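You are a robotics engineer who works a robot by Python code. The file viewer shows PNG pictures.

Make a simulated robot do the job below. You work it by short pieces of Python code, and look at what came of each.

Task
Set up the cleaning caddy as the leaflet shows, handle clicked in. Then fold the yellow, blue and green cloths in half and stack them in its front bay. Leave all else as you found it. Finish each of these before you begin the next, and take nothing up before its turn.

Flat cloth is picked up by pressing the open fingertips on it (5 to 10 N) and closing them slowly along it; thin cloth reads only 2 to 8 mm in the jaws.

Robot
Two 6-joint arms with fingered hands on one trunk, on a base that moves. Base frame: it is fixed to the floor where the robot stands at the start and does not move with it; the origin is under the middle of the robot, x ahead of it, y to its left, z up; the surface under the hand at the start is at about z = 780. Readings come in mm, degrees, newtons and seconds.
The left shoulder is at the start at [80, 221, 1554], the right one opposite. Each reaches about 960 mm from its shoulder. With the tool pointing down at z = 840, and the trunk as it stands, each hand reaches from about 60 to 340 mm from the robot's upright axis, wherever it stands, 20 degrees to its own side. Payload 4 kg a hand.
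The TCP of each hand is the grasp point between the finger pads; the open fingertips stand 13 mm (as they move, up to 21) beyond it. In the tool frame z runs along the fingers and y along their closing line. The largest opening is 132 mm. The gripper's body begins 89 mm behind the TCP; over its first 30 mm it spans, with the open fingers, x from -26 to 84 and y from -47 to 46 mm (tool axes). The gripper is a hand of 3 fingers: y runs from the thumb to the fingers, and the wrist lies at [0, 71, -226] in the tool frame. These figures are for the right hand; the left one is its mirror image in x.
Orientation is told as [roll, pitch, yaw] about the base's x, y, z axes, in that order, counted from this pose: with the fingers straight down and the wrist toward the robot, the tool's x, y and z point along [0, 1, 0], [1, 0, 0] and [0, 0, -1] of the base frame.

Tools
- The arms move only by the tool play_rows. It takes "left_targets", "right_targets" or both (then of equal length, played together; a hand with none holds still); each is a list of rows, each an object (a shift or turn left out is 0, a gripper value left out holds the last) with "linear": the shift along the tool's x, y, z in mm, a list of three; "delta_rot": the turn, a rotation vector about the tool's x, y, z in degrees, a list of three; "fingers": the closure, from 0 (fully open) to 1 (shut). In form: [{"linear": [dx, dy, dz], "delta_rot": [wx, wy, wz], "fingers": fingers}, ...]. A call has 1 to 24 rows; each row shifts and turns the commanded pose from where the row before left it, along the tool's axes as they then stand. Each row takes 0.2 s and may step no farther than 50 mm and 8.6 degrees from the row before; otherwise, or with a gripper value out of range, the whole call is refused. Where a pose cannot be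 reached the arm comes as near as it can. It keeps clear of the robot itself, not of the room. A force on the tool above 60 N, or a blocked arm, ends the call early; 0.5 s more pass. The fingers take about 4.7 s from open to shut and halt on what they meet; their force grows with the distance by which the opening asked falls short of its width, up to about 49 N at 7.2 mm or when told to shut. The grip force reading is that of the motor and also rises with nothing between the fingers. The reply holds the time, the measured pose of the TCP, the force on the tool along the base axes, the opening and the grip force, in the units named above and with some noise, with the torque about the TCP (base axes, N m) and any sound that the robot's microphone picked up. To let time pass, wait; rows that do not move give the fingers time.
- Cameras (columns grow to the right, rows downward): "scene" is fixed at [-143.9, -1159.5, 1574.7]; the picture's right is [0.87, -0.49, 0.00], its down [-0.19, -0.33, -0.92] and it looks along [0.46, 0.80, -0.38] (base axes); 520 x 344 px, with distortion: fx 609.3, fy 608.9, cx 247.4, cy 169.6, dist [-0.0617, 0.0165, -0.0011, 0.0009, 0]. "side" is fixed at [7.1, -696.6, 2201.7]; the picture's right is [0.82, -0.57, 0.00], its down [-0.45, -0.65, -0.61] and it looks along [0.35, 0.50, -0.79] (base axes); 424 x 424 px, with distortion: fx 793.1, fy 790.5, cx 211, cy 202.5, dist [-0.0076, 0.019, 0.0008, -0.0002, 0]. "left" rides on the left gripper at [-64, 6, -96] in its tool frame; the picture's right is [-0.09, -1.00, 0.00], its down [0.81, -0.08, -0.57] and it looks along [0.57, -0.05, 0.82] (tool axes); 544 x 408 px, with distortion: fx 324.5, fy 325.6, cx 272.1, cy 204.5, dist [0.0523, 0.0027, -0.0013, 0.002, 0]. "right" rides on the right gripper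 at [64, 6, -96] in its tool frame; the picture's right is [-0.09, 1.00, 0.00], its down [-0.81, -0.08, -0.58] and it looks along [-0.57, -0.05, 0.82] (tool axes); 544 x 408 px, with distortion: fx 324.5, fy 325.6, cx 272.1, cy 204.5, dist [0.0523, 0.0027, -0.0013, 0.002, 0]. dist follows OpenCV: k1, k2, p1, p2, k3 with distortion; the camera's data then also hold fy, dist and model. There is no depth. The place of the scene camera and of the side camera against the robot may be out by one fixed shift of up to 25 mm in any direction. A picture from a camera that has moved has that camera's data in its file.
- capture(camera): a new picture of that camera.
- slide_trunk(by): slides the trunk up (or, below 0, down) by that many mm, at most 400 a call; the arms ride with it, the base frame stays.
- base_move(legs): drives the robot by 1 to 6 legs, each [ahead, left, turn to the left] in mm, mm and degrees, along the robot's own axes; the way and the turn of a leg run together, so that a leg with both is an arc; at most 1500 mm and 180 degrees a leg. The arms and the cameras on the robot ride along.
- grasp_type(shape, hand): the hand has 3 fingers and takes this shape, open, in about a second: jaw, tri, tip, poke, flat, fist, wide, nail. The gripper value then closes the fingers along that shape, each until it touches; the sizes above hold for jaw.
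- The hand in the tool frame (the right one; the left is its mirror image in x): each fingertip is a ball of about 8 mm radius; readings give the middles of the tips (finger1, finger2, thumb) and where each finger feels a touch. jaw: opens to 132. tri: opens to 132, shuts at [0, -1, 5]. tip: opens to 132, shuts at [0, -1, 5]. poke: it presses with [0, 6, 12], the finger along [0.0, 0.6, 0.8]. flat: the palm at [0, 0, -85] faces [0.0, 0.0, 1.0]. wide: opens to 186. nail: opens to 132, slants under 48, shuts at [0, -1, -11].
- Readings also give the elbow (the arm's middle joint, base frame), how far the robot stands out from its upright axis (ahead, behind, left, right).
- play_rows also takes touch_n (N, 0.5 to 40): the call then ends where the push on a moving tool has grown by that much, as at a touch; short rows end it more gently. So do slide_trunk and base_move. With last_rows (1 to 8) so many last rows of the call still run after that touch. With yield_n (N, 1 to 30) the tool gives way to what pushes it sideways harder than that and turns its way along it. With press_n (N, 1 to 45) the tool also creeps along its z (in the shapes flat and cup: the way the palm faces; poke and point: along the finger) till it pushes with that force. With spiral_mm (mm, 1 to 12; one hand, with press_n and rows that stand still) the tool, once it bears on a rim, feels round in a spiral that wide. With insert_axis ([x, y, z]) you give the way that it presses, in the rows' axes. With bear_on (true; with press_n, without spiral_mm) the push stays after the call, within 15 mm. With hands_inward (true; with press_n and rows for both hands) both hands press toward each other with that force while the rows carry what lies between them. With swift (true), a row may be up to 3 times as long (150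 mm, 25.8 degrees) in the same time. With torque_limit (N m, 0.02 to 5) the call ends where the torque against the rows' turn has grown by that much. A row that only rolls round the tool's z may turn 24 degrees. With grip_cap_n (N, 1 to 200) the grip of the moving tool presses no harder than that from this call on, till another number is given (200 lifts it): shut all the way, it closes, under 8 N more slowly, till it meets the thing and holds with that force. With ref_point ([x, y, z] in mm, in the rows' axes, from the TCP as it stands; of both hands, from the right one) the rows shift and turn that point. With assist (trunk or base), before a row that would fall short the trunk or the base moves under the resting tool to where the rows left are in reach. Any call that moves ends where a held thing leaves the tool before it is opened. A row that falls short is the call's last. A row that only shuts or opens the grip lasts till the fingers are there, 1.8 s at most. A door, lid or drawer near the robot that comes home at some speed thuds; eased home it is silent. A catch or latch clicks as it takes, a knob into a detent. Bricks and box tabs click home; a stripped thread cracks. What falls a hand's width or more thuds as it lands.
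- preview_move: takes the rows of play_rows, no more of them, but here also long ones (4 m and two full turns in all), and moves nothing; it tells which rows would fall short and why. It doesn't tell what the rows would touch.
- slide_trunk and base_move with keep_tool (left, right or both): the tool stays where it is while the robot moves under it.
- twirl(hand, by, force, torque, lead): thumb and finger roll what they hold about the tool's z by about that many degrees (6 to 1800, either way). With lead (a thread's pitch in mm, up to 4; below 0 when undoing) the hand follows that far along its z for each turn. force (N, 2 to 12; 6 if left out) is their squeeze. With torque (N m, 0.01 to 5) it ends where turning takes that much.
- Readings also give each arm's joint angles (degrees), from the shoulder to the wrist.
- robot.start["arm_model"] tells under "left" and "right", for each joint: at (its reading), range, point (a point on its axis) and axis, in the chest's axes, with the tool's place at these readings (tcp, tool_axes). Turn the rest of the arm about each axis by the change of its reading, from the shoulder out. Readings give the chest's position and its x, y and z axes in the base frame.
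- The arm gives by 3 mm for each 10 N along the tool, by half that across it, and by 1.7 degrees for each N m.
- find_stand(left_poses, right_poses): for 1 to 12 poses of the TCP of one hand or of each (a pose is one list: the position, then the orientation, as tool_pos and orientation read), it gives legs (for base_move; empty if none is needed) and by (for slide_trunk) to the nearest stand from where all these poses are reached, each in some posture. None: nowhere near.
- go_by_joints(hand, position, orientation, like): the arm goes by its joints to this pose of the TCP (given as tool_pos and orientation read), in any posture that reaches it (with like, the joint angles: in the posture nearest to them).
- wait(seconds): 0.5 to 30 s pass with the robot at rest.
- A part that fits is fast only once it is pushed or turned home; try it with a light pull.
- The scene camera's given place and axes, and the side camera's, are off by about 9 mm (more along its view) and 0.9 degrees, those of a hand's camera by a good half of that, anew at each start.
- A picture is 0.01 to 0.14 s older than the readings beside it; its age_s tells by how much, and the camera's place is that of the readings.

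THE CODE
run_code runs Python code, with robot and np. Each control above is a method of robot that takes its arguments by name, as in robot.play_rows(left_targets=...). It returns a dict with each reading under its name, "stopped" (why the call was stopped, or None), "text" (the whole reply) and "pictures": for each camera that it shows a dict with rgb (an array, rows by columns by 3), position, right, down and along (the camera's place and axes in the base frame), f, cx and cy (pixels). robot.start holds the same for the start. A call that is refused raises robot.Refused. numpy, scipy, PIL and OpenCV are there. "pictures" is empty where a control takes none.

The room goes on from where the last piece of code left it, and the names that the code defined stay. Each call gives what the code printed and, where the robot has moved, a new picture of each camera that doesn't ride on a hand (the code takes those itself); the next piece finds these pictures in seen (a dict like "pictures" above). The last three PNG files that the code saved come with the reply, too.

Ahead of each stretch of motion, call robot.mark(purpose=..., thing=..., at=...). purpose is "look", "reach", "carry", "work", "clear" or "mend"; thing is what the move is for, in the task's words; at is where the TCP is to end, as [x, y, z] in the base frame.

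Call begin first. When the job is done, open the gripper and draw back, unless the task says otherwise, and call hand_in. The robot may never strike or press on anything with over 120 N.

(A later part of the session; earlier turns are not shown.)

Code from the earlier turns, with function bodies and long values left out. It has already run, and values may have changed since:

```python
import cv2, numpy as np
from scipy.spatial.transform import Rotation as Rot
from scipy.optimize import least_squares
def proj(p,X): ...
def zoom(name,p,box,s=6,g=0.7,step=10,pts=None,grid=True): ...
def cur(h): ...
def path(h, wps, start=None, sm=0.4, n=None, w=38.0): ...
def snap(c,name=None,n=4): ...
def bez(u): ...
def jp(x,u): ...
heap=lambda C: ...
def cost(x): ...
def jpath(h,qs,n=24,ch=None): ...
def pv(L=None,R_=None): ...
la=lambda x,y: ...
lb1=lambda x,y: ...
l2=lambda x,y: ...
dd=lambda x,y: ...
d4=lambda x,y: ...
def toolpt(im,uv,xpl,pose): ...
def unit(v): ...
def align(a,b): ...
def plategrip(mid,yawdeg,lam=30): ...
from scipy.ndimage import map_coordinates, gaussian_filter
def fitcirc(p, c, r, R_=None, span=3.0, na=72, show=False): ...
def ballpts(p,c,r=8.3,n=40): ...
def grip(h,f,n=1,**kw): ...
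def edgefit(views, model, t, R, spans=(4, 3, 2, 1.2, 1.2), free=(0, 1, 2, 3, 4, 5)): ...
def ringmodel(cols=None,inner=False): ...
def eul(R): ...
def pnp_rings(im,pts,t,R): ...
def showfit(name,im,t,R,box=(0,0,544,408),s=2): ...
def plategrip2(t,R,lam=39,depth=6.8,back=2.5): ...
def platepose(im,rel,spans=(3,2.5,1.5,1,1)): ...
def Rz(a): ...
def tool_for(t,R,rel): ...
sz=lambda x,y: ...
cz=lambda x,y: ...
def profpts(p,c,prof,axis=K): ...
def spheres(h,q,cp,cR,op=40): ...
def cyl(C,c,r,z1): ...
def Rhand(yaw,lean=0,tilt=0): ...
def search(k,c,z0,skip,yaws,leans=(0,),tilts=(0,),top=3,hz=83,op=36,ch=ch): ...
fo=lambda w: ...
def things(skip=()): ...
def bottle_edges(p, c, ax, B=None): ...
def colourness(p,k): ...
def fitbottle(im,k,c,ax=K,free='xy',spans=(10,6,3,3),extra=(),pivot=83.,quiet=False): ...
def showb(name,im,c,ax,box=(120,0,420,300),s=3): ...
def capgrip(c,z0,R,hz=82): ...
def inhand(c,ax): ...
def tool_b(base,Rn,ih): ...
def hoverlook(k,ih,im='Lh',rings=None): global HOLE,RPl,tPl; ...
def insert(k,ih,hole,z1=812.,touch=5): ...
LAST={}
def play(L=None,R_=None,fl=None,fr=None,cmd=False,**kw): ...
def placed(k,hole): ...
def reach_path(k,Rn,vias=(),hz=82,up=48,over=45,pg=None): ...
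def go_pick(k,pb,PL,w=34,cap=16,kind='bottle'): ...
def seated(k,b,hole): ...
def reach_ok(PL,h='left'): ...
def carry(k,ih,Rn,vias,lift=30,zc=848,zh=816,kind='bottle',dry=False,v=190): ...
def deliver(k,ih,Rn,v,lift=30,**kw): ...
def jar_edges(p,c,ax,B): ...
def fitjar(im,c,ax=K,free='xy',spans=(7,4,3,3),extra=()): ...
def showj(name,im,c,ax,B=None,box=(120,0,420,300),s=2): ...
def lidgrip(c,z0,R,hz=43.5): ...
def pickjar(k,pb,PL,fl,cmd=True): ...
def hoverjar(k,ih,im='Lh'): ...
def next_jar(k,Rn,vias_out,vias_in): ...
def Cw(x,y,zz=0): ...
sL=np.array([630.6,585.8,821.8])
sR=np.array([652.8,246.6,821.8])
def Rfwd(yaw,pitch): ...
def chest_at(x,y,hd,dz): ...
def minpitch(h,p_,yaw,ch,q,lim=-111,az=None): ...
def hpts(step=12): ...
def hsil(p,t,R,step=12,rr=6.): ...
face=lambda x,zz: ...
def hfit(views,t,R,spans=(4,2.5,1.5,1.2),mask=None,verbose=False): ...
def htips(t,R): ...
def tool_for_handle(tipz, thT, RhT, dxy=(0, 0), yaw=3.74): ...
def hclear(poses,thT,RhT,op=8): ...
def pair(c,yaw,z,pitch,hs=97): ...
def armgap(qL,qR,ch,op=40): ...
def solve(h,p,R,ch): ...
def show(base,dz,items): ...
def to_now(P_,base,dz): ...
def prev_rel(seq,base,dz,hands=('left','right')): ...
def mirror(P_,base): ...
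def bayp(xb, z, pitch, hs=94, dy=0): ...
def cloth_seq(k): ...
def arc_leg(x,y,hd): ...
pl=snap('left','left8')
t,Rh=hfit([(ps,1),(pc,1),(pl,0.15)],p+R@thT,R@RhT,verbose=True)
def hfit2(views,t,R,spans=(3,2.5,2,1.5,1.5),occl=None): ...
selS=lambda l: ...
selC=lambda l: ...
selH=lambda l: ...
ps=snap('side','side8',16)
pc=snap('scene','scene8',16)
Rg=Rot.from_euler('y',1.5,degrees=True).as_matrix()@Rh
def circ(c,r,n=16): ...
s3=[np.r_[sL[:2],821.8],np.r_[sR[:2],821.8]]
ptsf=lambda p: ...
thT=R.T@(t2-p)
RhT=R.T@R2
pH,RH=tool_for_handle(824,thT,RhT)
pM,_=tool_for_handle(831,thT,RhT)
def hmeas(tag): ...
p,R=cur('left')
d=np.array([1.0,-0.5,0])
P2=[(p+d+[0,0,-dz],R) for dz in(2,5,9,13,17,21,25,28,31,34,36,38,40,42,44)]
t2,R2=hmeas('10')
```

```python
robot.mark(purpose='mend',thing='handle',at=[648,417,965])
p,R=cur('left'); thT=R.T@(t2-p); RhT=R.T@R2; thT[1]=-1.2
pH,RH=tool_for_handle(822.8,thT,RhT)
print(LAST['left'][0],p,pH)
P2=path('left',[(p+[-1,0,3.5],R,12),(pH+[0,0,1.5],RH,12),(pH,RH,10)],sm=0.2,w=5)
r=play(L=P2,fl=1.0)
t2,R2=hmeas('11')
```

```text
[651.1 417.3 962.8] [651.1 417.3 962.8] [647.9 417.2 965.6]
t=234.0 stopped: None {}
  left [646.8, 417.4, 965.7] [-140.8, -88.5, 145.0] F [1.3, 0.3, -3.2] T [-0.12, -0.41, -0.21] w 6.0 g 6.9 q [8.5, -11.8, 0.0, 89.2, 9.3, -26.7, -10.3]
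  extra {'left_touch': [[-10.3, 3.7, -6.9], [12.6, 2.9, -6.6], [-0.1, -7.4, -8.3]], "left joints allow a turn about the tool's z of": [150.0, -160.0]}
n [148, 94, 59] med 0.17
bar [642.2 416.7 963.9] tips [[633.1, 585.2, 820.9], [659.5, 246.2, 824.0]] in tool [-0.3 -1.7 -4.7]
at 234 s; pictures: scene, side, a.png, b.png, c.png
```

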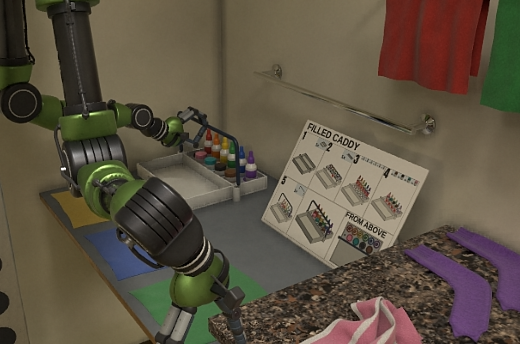

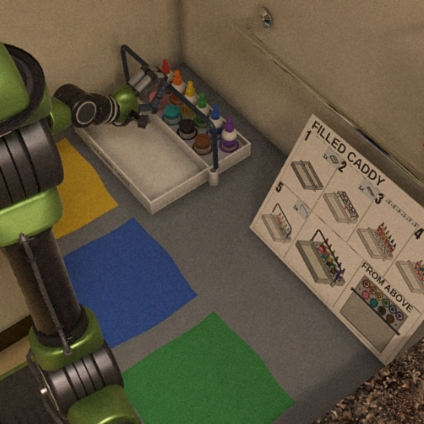

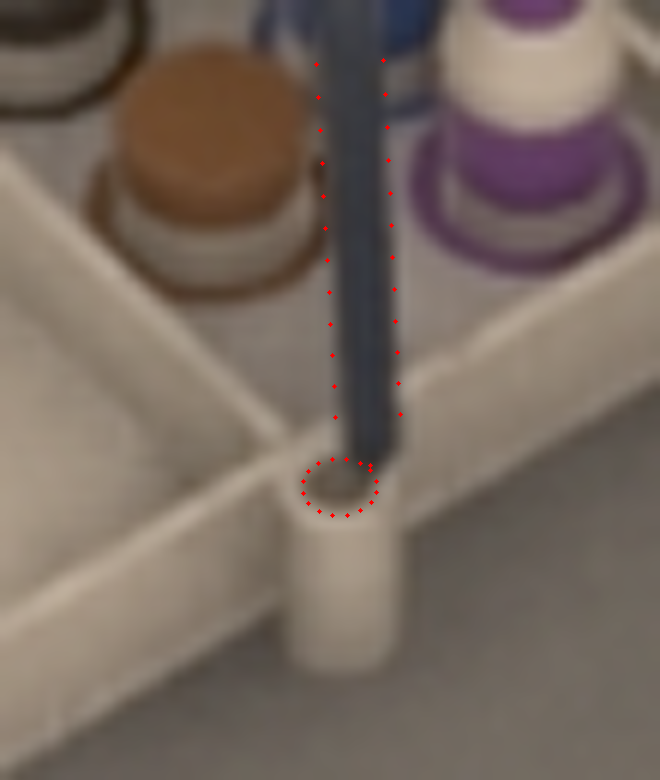

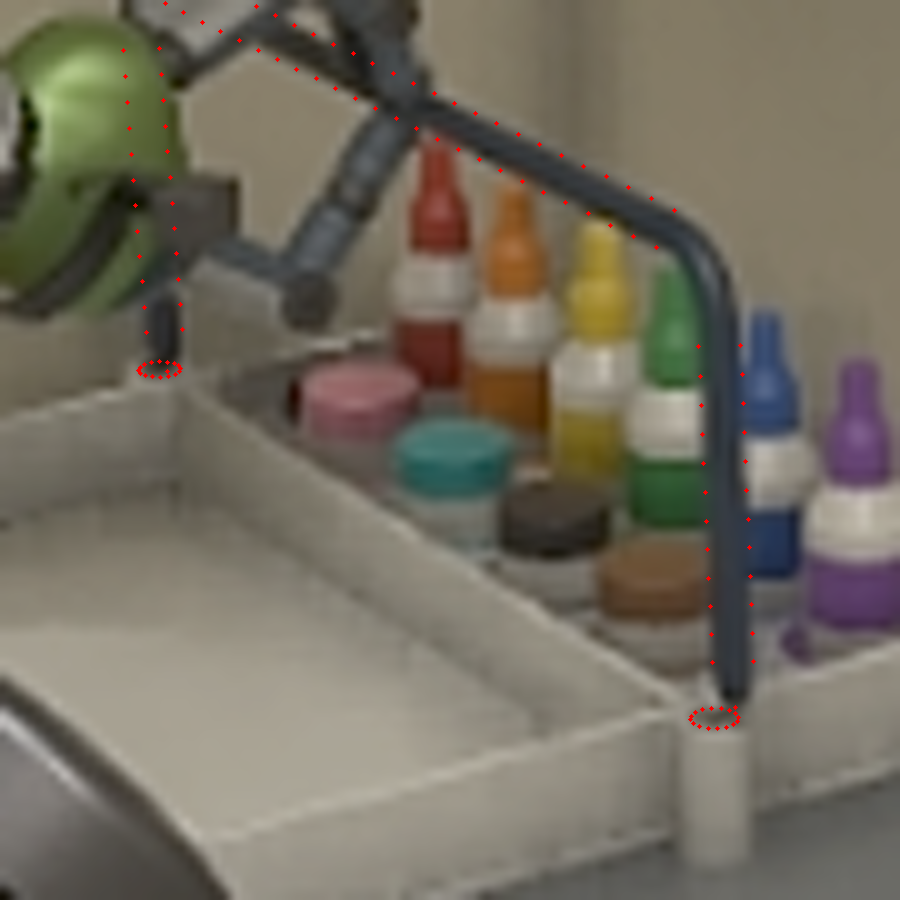

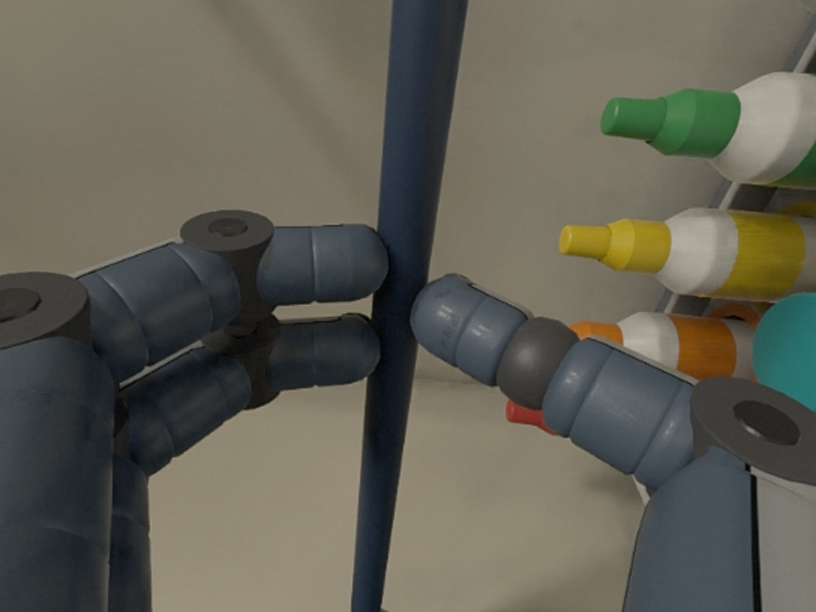

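```python
def move_tips(t2,R2,TL,TR):
    # rigid move of the hand, no roll about the bar, that takes the tips to TL, TR
    p,R=cur('left'); a,b=htips(t2,R2); u=unit(b-a); v=unit(np.array(TR)-np.array(TL)); ax=np.cross(u,v)
    Q=Rot.from_rotvec(ax).as_matrix(); m=(a+b)/2; m2=(np.array(TL)+np.array(TR))/2
    return Q@(p-m)+m2,Q@R
def interp(P0,P1,us):
    from scipy.spatial.transform import Slerp
    s=Slerp([0,1],Rot.from_matrix([P0[1],P1[1]])); return [(P0[0]+(P1[0]-P0[0])*u,s(u).as_matrix()) for u in us]
p,R=cur('left'); thT=R.T@(t2-p); RhT=R.T@R2
A1=move_tips(t2,R2,[631.2,585.7,820.7],[655,246.5,823.5]); A2=move_tips(t2,R2,[630.4,585.8,817.8],[652.6,246.6,822.3])
print(p,A1[0],A2[0])
r=play(L=[A1,A2])
t2,R2=hmeas('12')
```

```text
[646.8 417.4 965.7] [643.6 417.6 965.4] [642.  418.4 963.3]
t=234.9 stopped: None {}
  left [642.0, 418.1, 962.9] [-140.6, -88.5, 144.2] F [1.7, 0.3, -2.8] T [-0.12, -0.33, -0.19] w 6.0 g 7.0 q [9.1, -12.3, 0.0, 89.2, 11.4, -26.4, -13.0]
  extra {'left_touch': [[-10.4, 4.0, -6.6], [13.7, 4.8, -6.9], [-0.1, -6.6, -9.1]], "left joints allow a turn about the tool's z of": [150.0, -160.0]}
n [156, 97, 59] med 0.18
bar [637.1 417.  961.1] tips [[629.2, 585.4, 817.9], [652.7, 246.2, 821.4]] in tool [-0.8 -1.7 -5. ]
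at 235 s; pictures: scene, side, a.png, b.png, c.png
```

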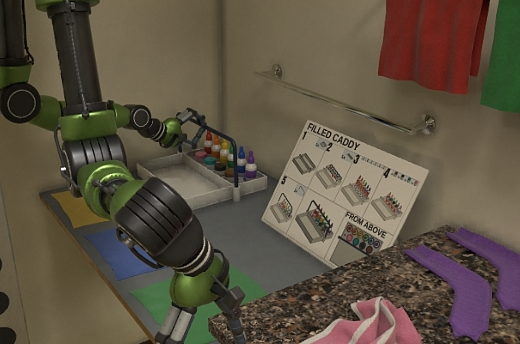

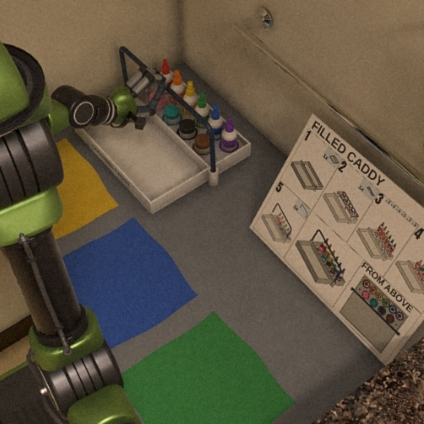

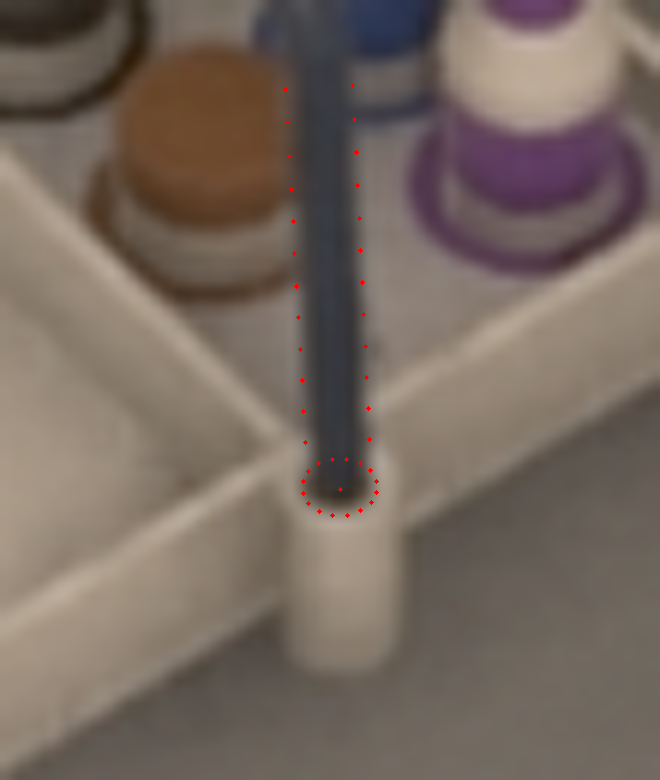

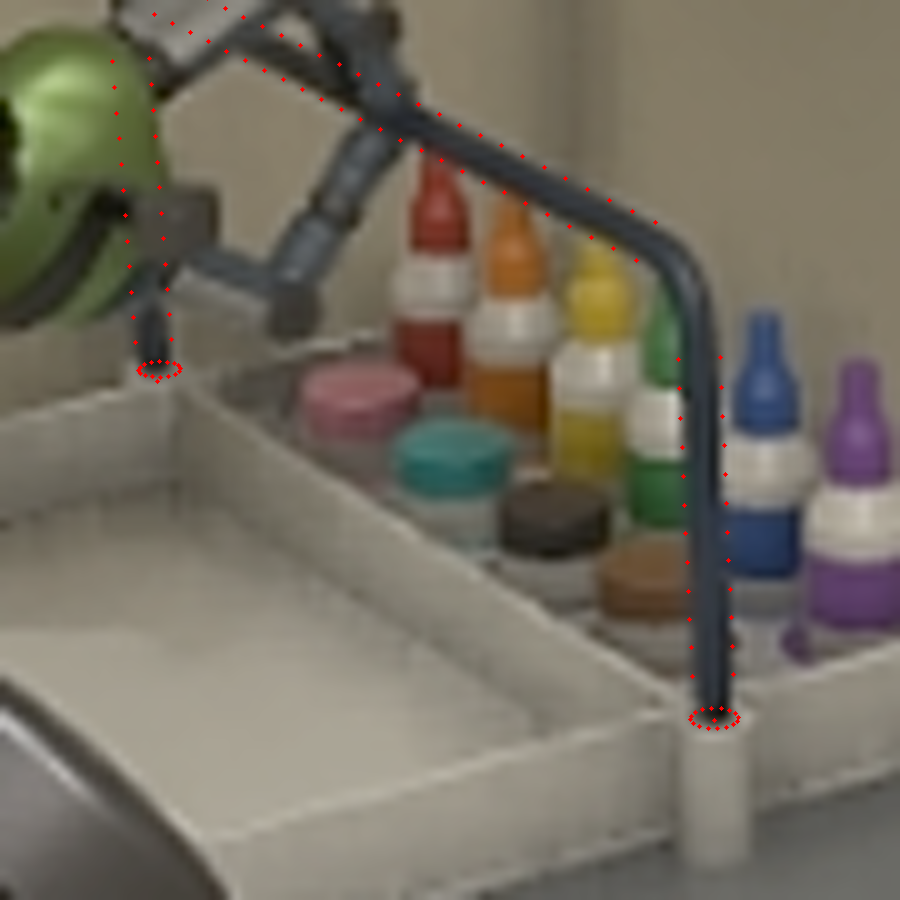

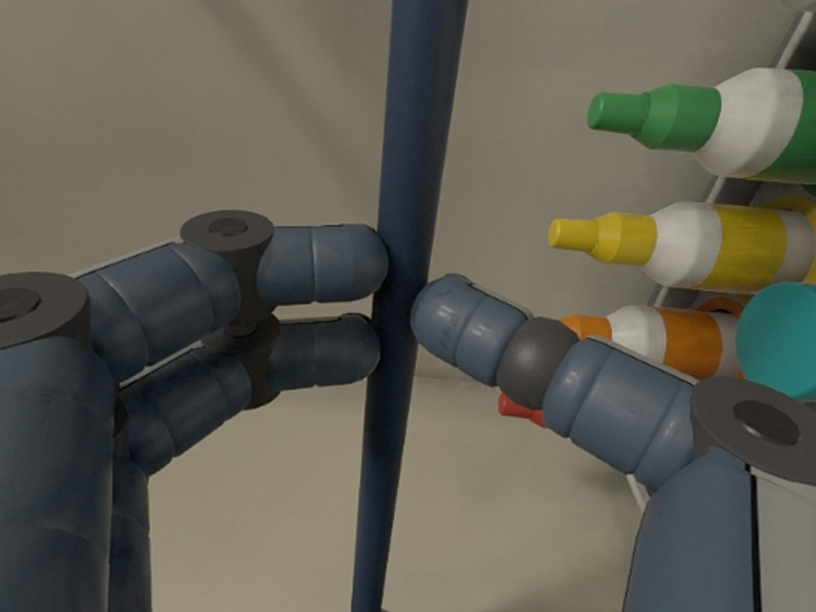

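```python
robot.mark(purpose='work',thing='handle',at=[646,418,927])
p,R=cur('left'); thT=R.T@(t2-p); RhT=R.T@R2
A1=move_tips(t2,R2,[629.5,585.5,816.5],[652.7,246.3,818.8]); A2=move_tips(t2,R2,[630.2,585.7,814],[652.7,246.4,815]); A3=move_tips(t2,R2,[631,585.8,810],[653.3,246.6,810.3])
r=play(L=[A1,A2,A3])
t2,R2=hmeas('13')
```

```text
t=235.8 stopped: None {}
  left [642.8, 417.7, 953.3] [-139.6, -88.6, 142.7] F [0.6, 0.5, -2.8] T [-0.13, -0.38, -0.24] w 6.0 g 6.8 q [9.4, -11.6, 0.0, 87.0, 13.3, -25.0, -15.3]
  extra {'left_touch': [[-10.3, 3.4, -6.6], [12.7, 3.9, -6.1], [0.6, -6.5, -8.9]], "left joints allow a turn about the tool's z of": [150.0, -160.0]}
n [160, 91, 59] med 0.19
bar [638.  416.9 951.4] tips [[631.3, 585.9, 808.9], [653.2, 246.6, 811.0]] in tool [-0.5 -1.8 -4.9]
at 236 s; pictures: scene, side, a.png, b.png, c.png
```

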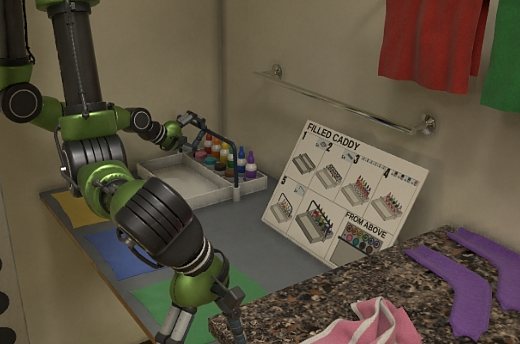

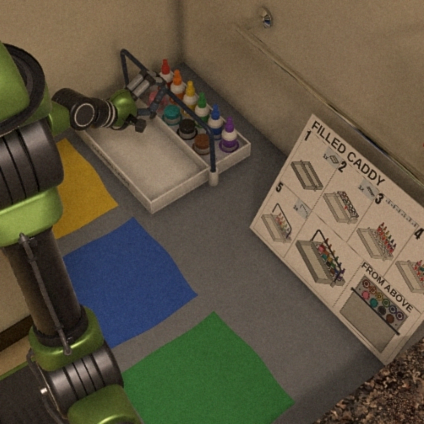

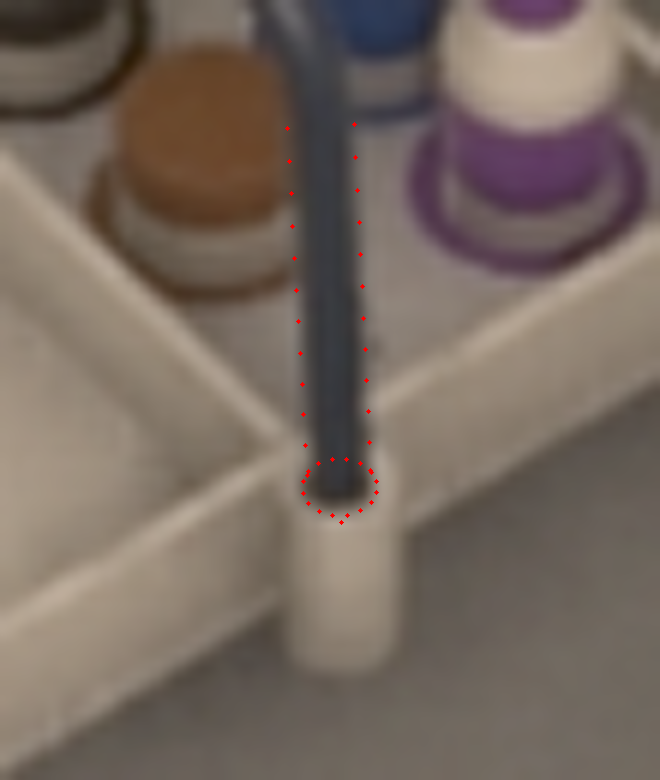

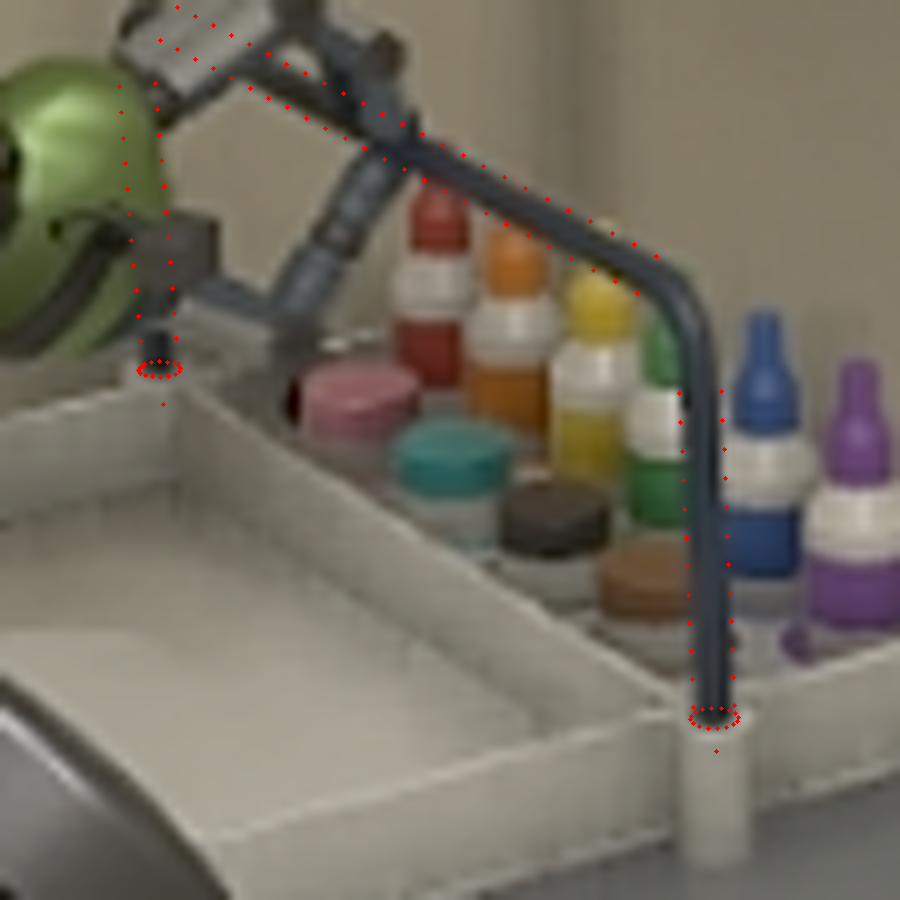

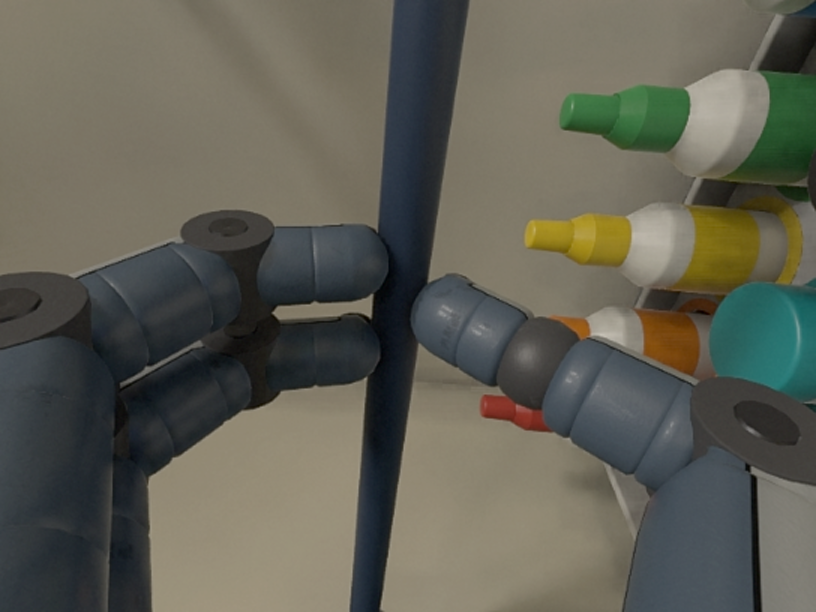

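```python
p,R=cur('left'); thT=R.T@(t2-p); RhT=R.T@R2
B1=tool_for_handle(800,thT,RhT); B2=tool_for_handle(782,thT,RhT)
P2=interp((p,R),B1,[0.3,0.65,1])+interp(B1,B2,np.linspace(0,1,8)[1:])
r=play(L=P2,touch_n=3.5)
t2,R2=hmeas('14')
```

```text
t=238.0 stopped: stopped in row 8 (left hand): the force on the tool changed by as much as was asked; the commanded pose now lies on the row's line, as far along as the tool got {}
  left [646.9, 417.0, 935.4] [-33.0, -89.2, 36.1] F [0.9, 1.2, -2.0] T [-0.1, -0.33, -0.22] w 6.3 g 6.8 q [9.0, -10.1, 0.0, 83.6, 11.6, -24.8, -14.1]
  extra {'left_touch': [[-9.1, 4.2, -4.9], [14.3, 3.8, -5.1], [0.7, -6.9, -7.6]], "left joints allow a turn about the tool's z of": [150.0, -160.0], 'stopped in row 8 (left hand)': "the force on the tool changed by as much as was asked; the commanded pose now lies on the row's line, as far along as the tool got"}
n [137, 76, 60] med 0.19
bar [642. 417. 934.] tips [[631.3, 586.9, 792.9], [654.5, 247.7, 792.1]] in tool [ 0.2 -1.4 -4.8]
at 238 s; pictures: scene, side, a.png, b.png, c.png
```

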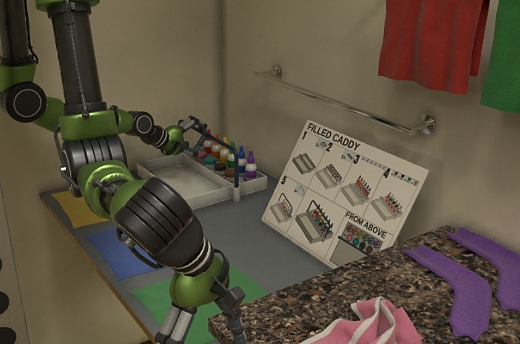

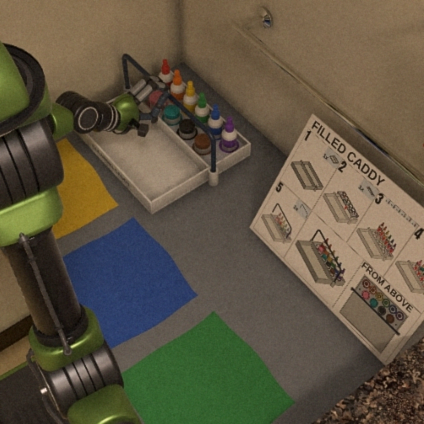

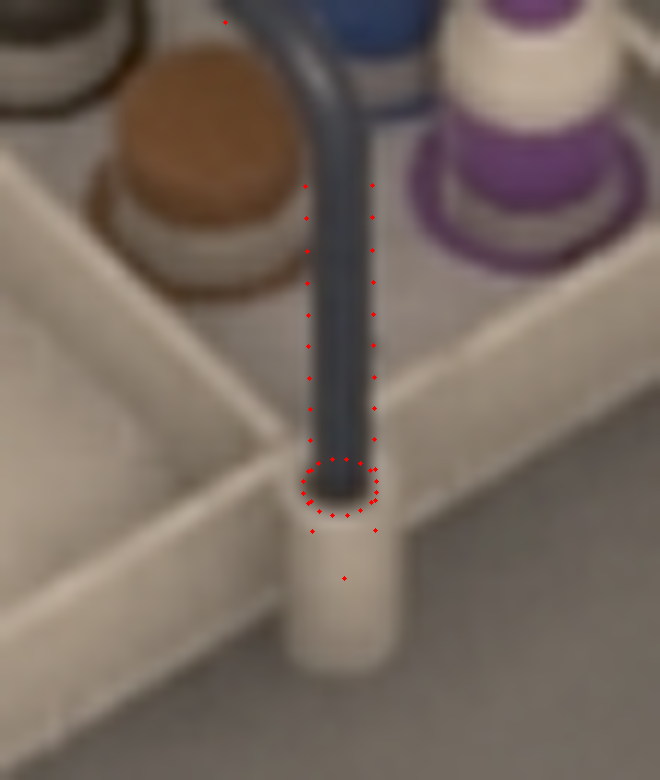

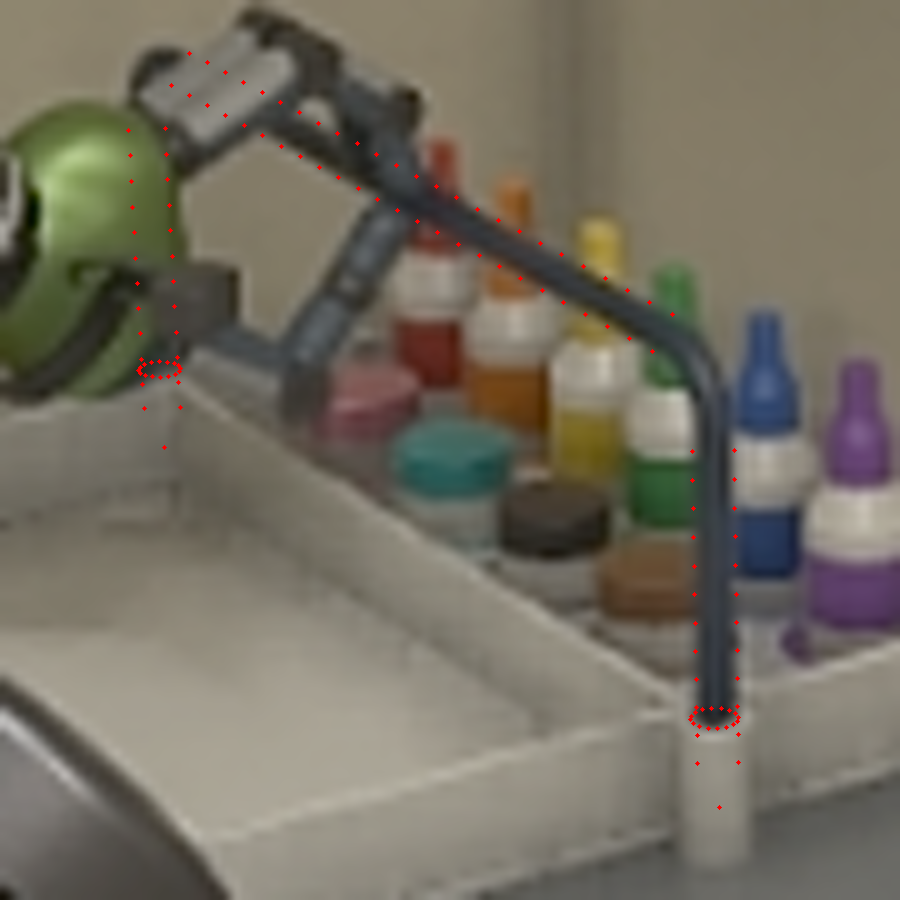

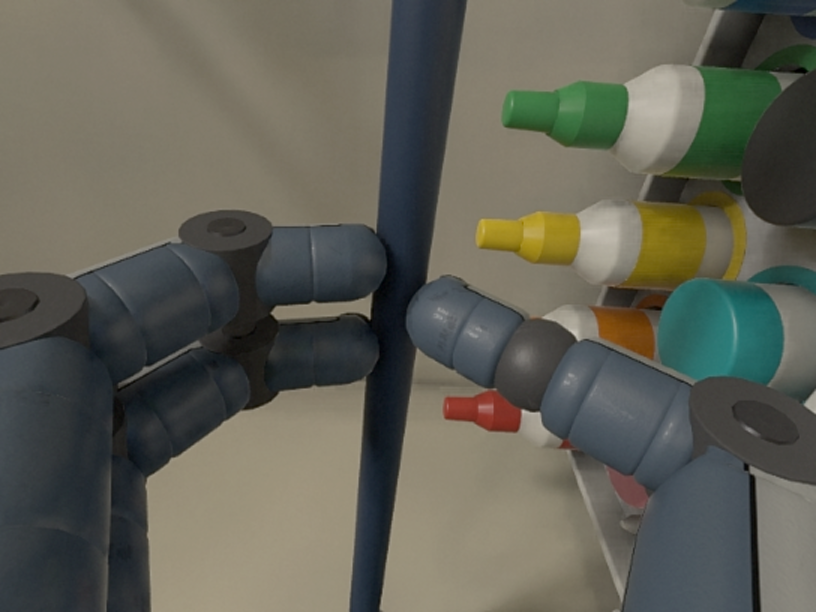

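```python
p,R=cur('left'); fwd=Rz(3.75)@[1,0,0]
r=play(L=[(p,R),(p,R),(p+3*fwd,R),(p+7*fwd,R)],fl=fo(17))
print(r['left_fingertips'])
thT=thT+[0,0,-7]
t2,R2=hmeas('15')
```

```text
t=239.8 stopped: None {}
  left [653.7, 416.6, 935.7] [-33.4, -89.3, 36.6] F [0.6, 0.2, -2.7] T [-0.14, -0.42, -0.2] w 17.7 g 0.1 q [8.7, -9.1, 0.0, 82.8, 11.1, -24.8, -13.5]
  extra {"left joints allow a turn about the tool's z of": [150.0, -160.0]}
[[-12.8, 16.3, -10.8], [12.3, 15.9, -10.5], [0.5, -17.6, -11.6]]
n [137, 77, 57] med 0.18
bar [642.5 417.2 933.5] tips [[631.0, 586.8, 792.0], [654.0, 247.5, 792.0]] in tool [  1.2  -2.3 -11.1]
at 240 s; pictures: scene, side, a.png, b.png, c.png
```

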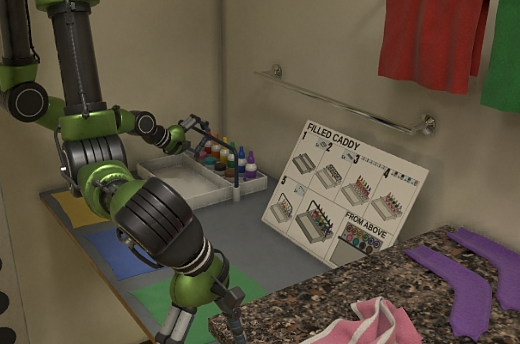

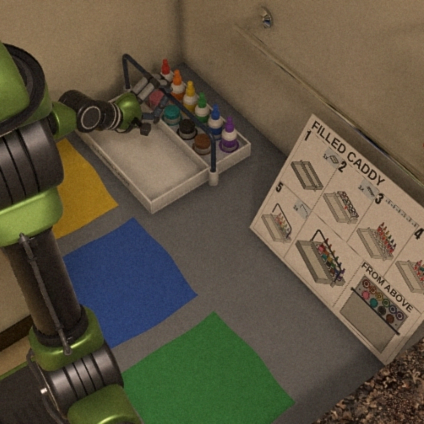

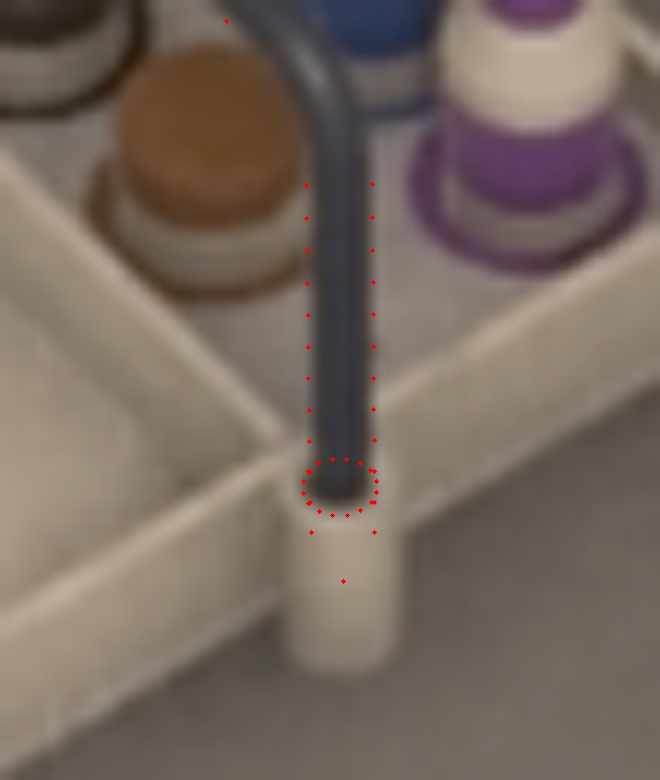

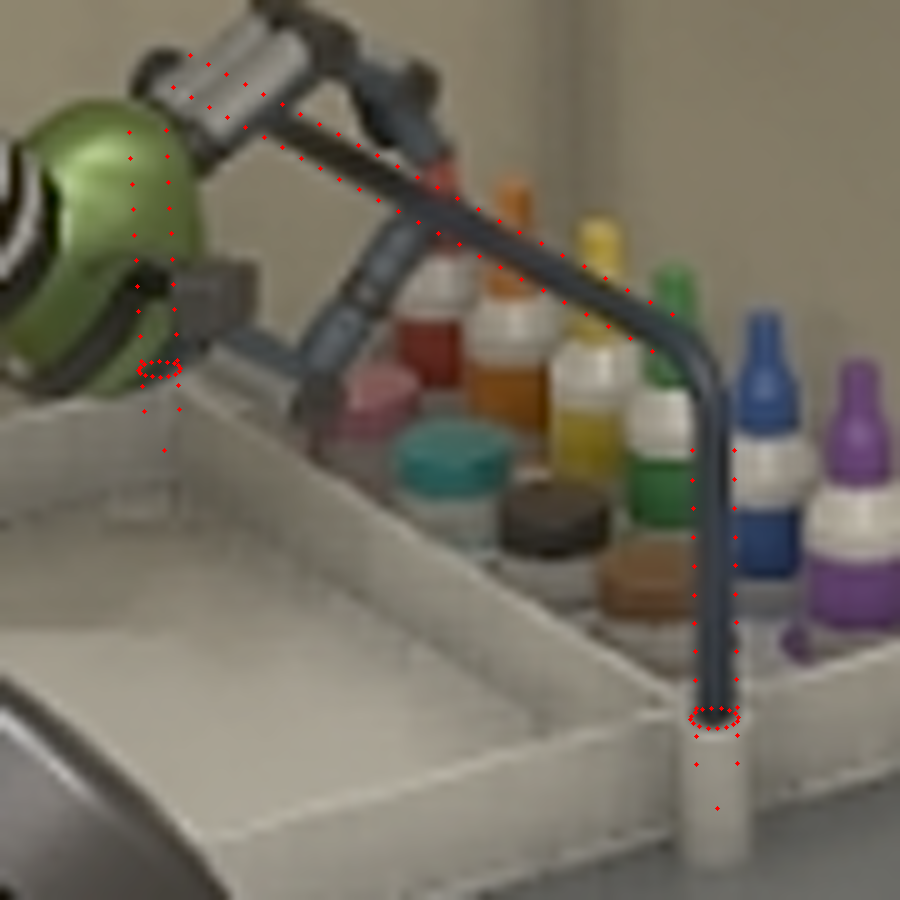

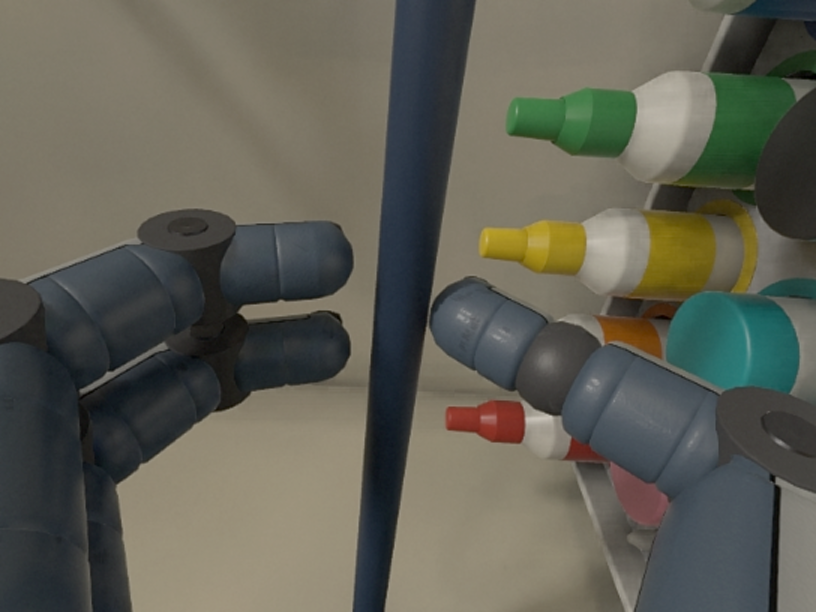

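```python
p,R=cur('left'); p1=p+0.7*fwd+[0,0,-1.0]
r=play(L=[(p1,R)]*4,fl=1.0,grip_cap_n=45); print(r['left_fingertips'])
p,R=cur('left')
r=play(L=[(p+[0,0,-1.5*i],R) for i in range(1,10)],touch_n=35); print(r['left_fingertips'])
thT=thT+[0,0,0]; p,R=cur('left'); thT=R.T@(np.array([642.3,417.2,930])-p)
t2,R2=hmeas('16')
```

```text
t=241.2 stopped: None {}
  left [655.0, 417.1, 934.6] [-39.8, -89.3, 42.9] F [2.6, 0.3, -2.1] T [-0.13, -0.47, -0.21] w 9.9 g 44.6 q [8.8, -8.9, 0.0, 82.3, 11.4, -24.5, -13.8]
  extra {'left_mean force': [1.07, 0.09, -1.69], 'left_touch': [[-10.7, 4.8, -13.0], [12.3, 5.4, -12.4], [-0.1, -6.8, -14.9]], 'right_mean force': [0.48, 0.24, -0.37], "left joints allow a turn about the tool's z of": [150.0, -160.0]}
[[-11.8, 9.3, -11.7], [12.1, 9.7, -11.8], [-0.2, -12.3, -14.9]]
t=243.5 stopped: None {'heard': 'snap'}
  left [656.0, 417.1, 930.6] [-87.3, -89.7, 90.4] F [1.2, 0.3, 17.7] T [-0.15, -0.15, -0.23] w 8.4 g 45.0 q [8.8, -8.1, 0.0, 80.2, 12.1, -22.9, -14.6]
  extra {'left_touch': [[-11.2, 7.1, -12.8], [11.0, 7.9, -13.0], [0.2, -3.9, -15.9]], "left joints allow a turn about the tool's z of": [150.0, -150.0], 'heard': 'snap'}
[[-12.0, 11.3, -11.4], [12.2, 12.0, -11.6], [-0.1, -10.2, -14.3]]
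n [138, 76, 56] med 0.17
bar [642.1 418.1 932.4] tips [[632.3, 587.8, 790.8], [653.4, 248.5, 790.9]] in tool [  1.7   1.8 -13.8]
at 244 s; pictures: scene, side, a.png, b.png, c.png
```

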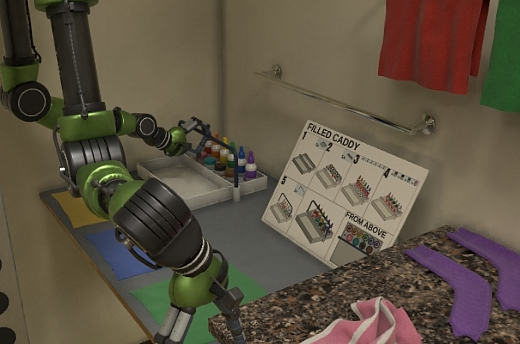

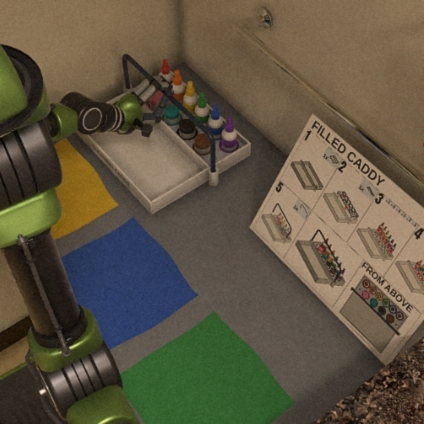

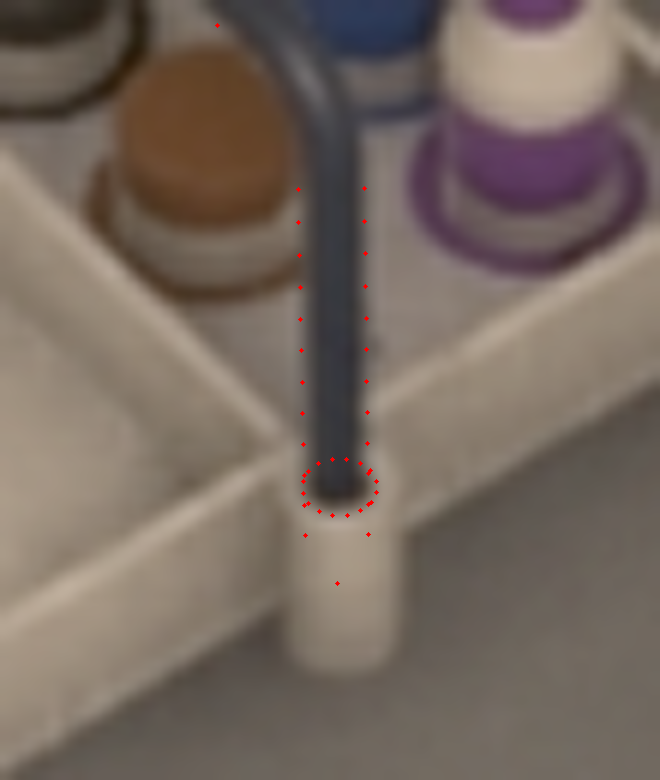

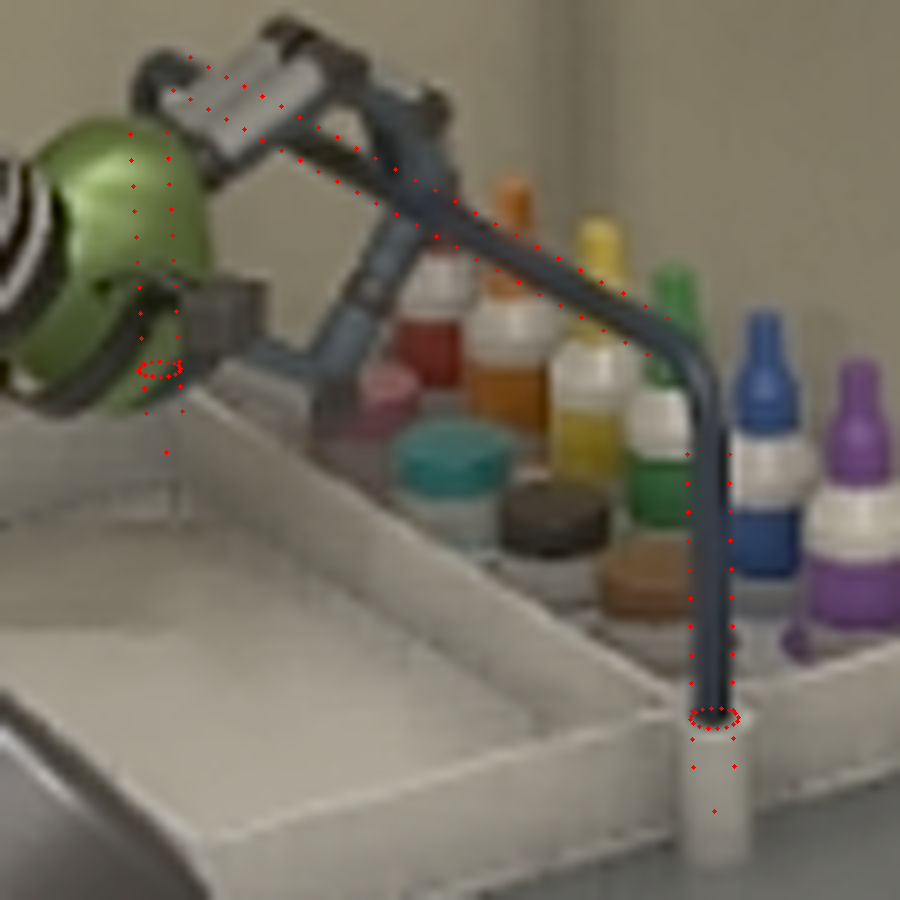

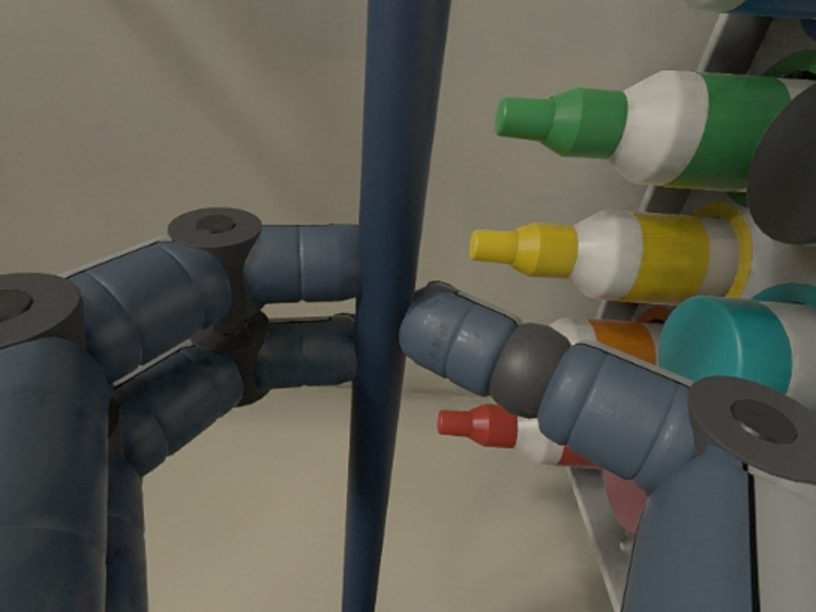

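```python
pc_,Rc_=LAST['left']; print(pc_)
r=play(L=[(pc_+[0,0,-2*i],Rc_) for i in range(1,5)],cmd=True,touch_n=18); print(r['left_fingertips'])
pc2,Rc2=LAST['left']; print(pc2)
if not r['stopped']:
    zt=936.3
    r=play(L=[(np.r_[pc2[:2],z],Rc2) for z in list(np.linspace(pc2[2],zt-3,5)[1:])+[zt-1,zt,zt,zt]],cmd=True); print(r['left_fingertips'])
p,R=cur('left'); thT=R.T@(np.array([642.3,417.5,932.5])-p)
t2,R2=hmeas('17')
```

```text
[655.  417.1 921.1]
t=244.7 stopped: None {}
  left [656.4, 417.3, 928.3] [-143.4, -89.6, 146.6] F [1.4, -1.2, 28.1] T [-0.13, -0.08, -0.15] w 8.1 g 45.0 q [8.9, -7.6, 0.0, 79.0, 12.7, -21.8, -15.2]
  extra {'left_touch': [[-10.7, 9.7, -12.4], [12.6, 9.8, -12.7], [0.2, -2.5, -14.9]], "left joints allow a turn about the tool's z of": [0.0, -130.0]}
[[-11.9, 13.8, -12.4], [12.4, 14.4, -10.8], [0.3, -8.4, -16.0]]
[655.  417.1 913.1]
t=246.6 stopped: stopped in row 6 (left hand): the held thing left the tool; the commanded pose is now the measured one {}
  left [655.6, 417.2, 934.4] [-46.2, -89.4, 49.3] F [3.1, 0.1, -6.8] T [-0.12, -0.56, -0.23] w 0.0 g 44.9 q [8.7, -8.9, 0.0, 82.2, 11.4, -24.3, -13.8]
  extra {'left_touch': [None, None, [-0.1, -6.1, -36.2]], "left joints allow a turn about the tool's z of": [150.0, -160.0], 'stopped in row 6 (left hand)': 'the held thing left the tool; the commanded pose is now the measured one'}
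[[-11.8, -8.0, -14.7], [12.7, -8.0, -16.2], [-0.4, 8.8, -22.6]]
n [12, 7, 28] med 0.03
bar [643.1 421.6 931.7] tips [[630.6, 591.0, 790.1], [654.3, 251.9, 790.4]] in tool [  5.1  -2.7 -12.3]
at 255 s; pictures: scene, side, a.png, b.png, c.png
```

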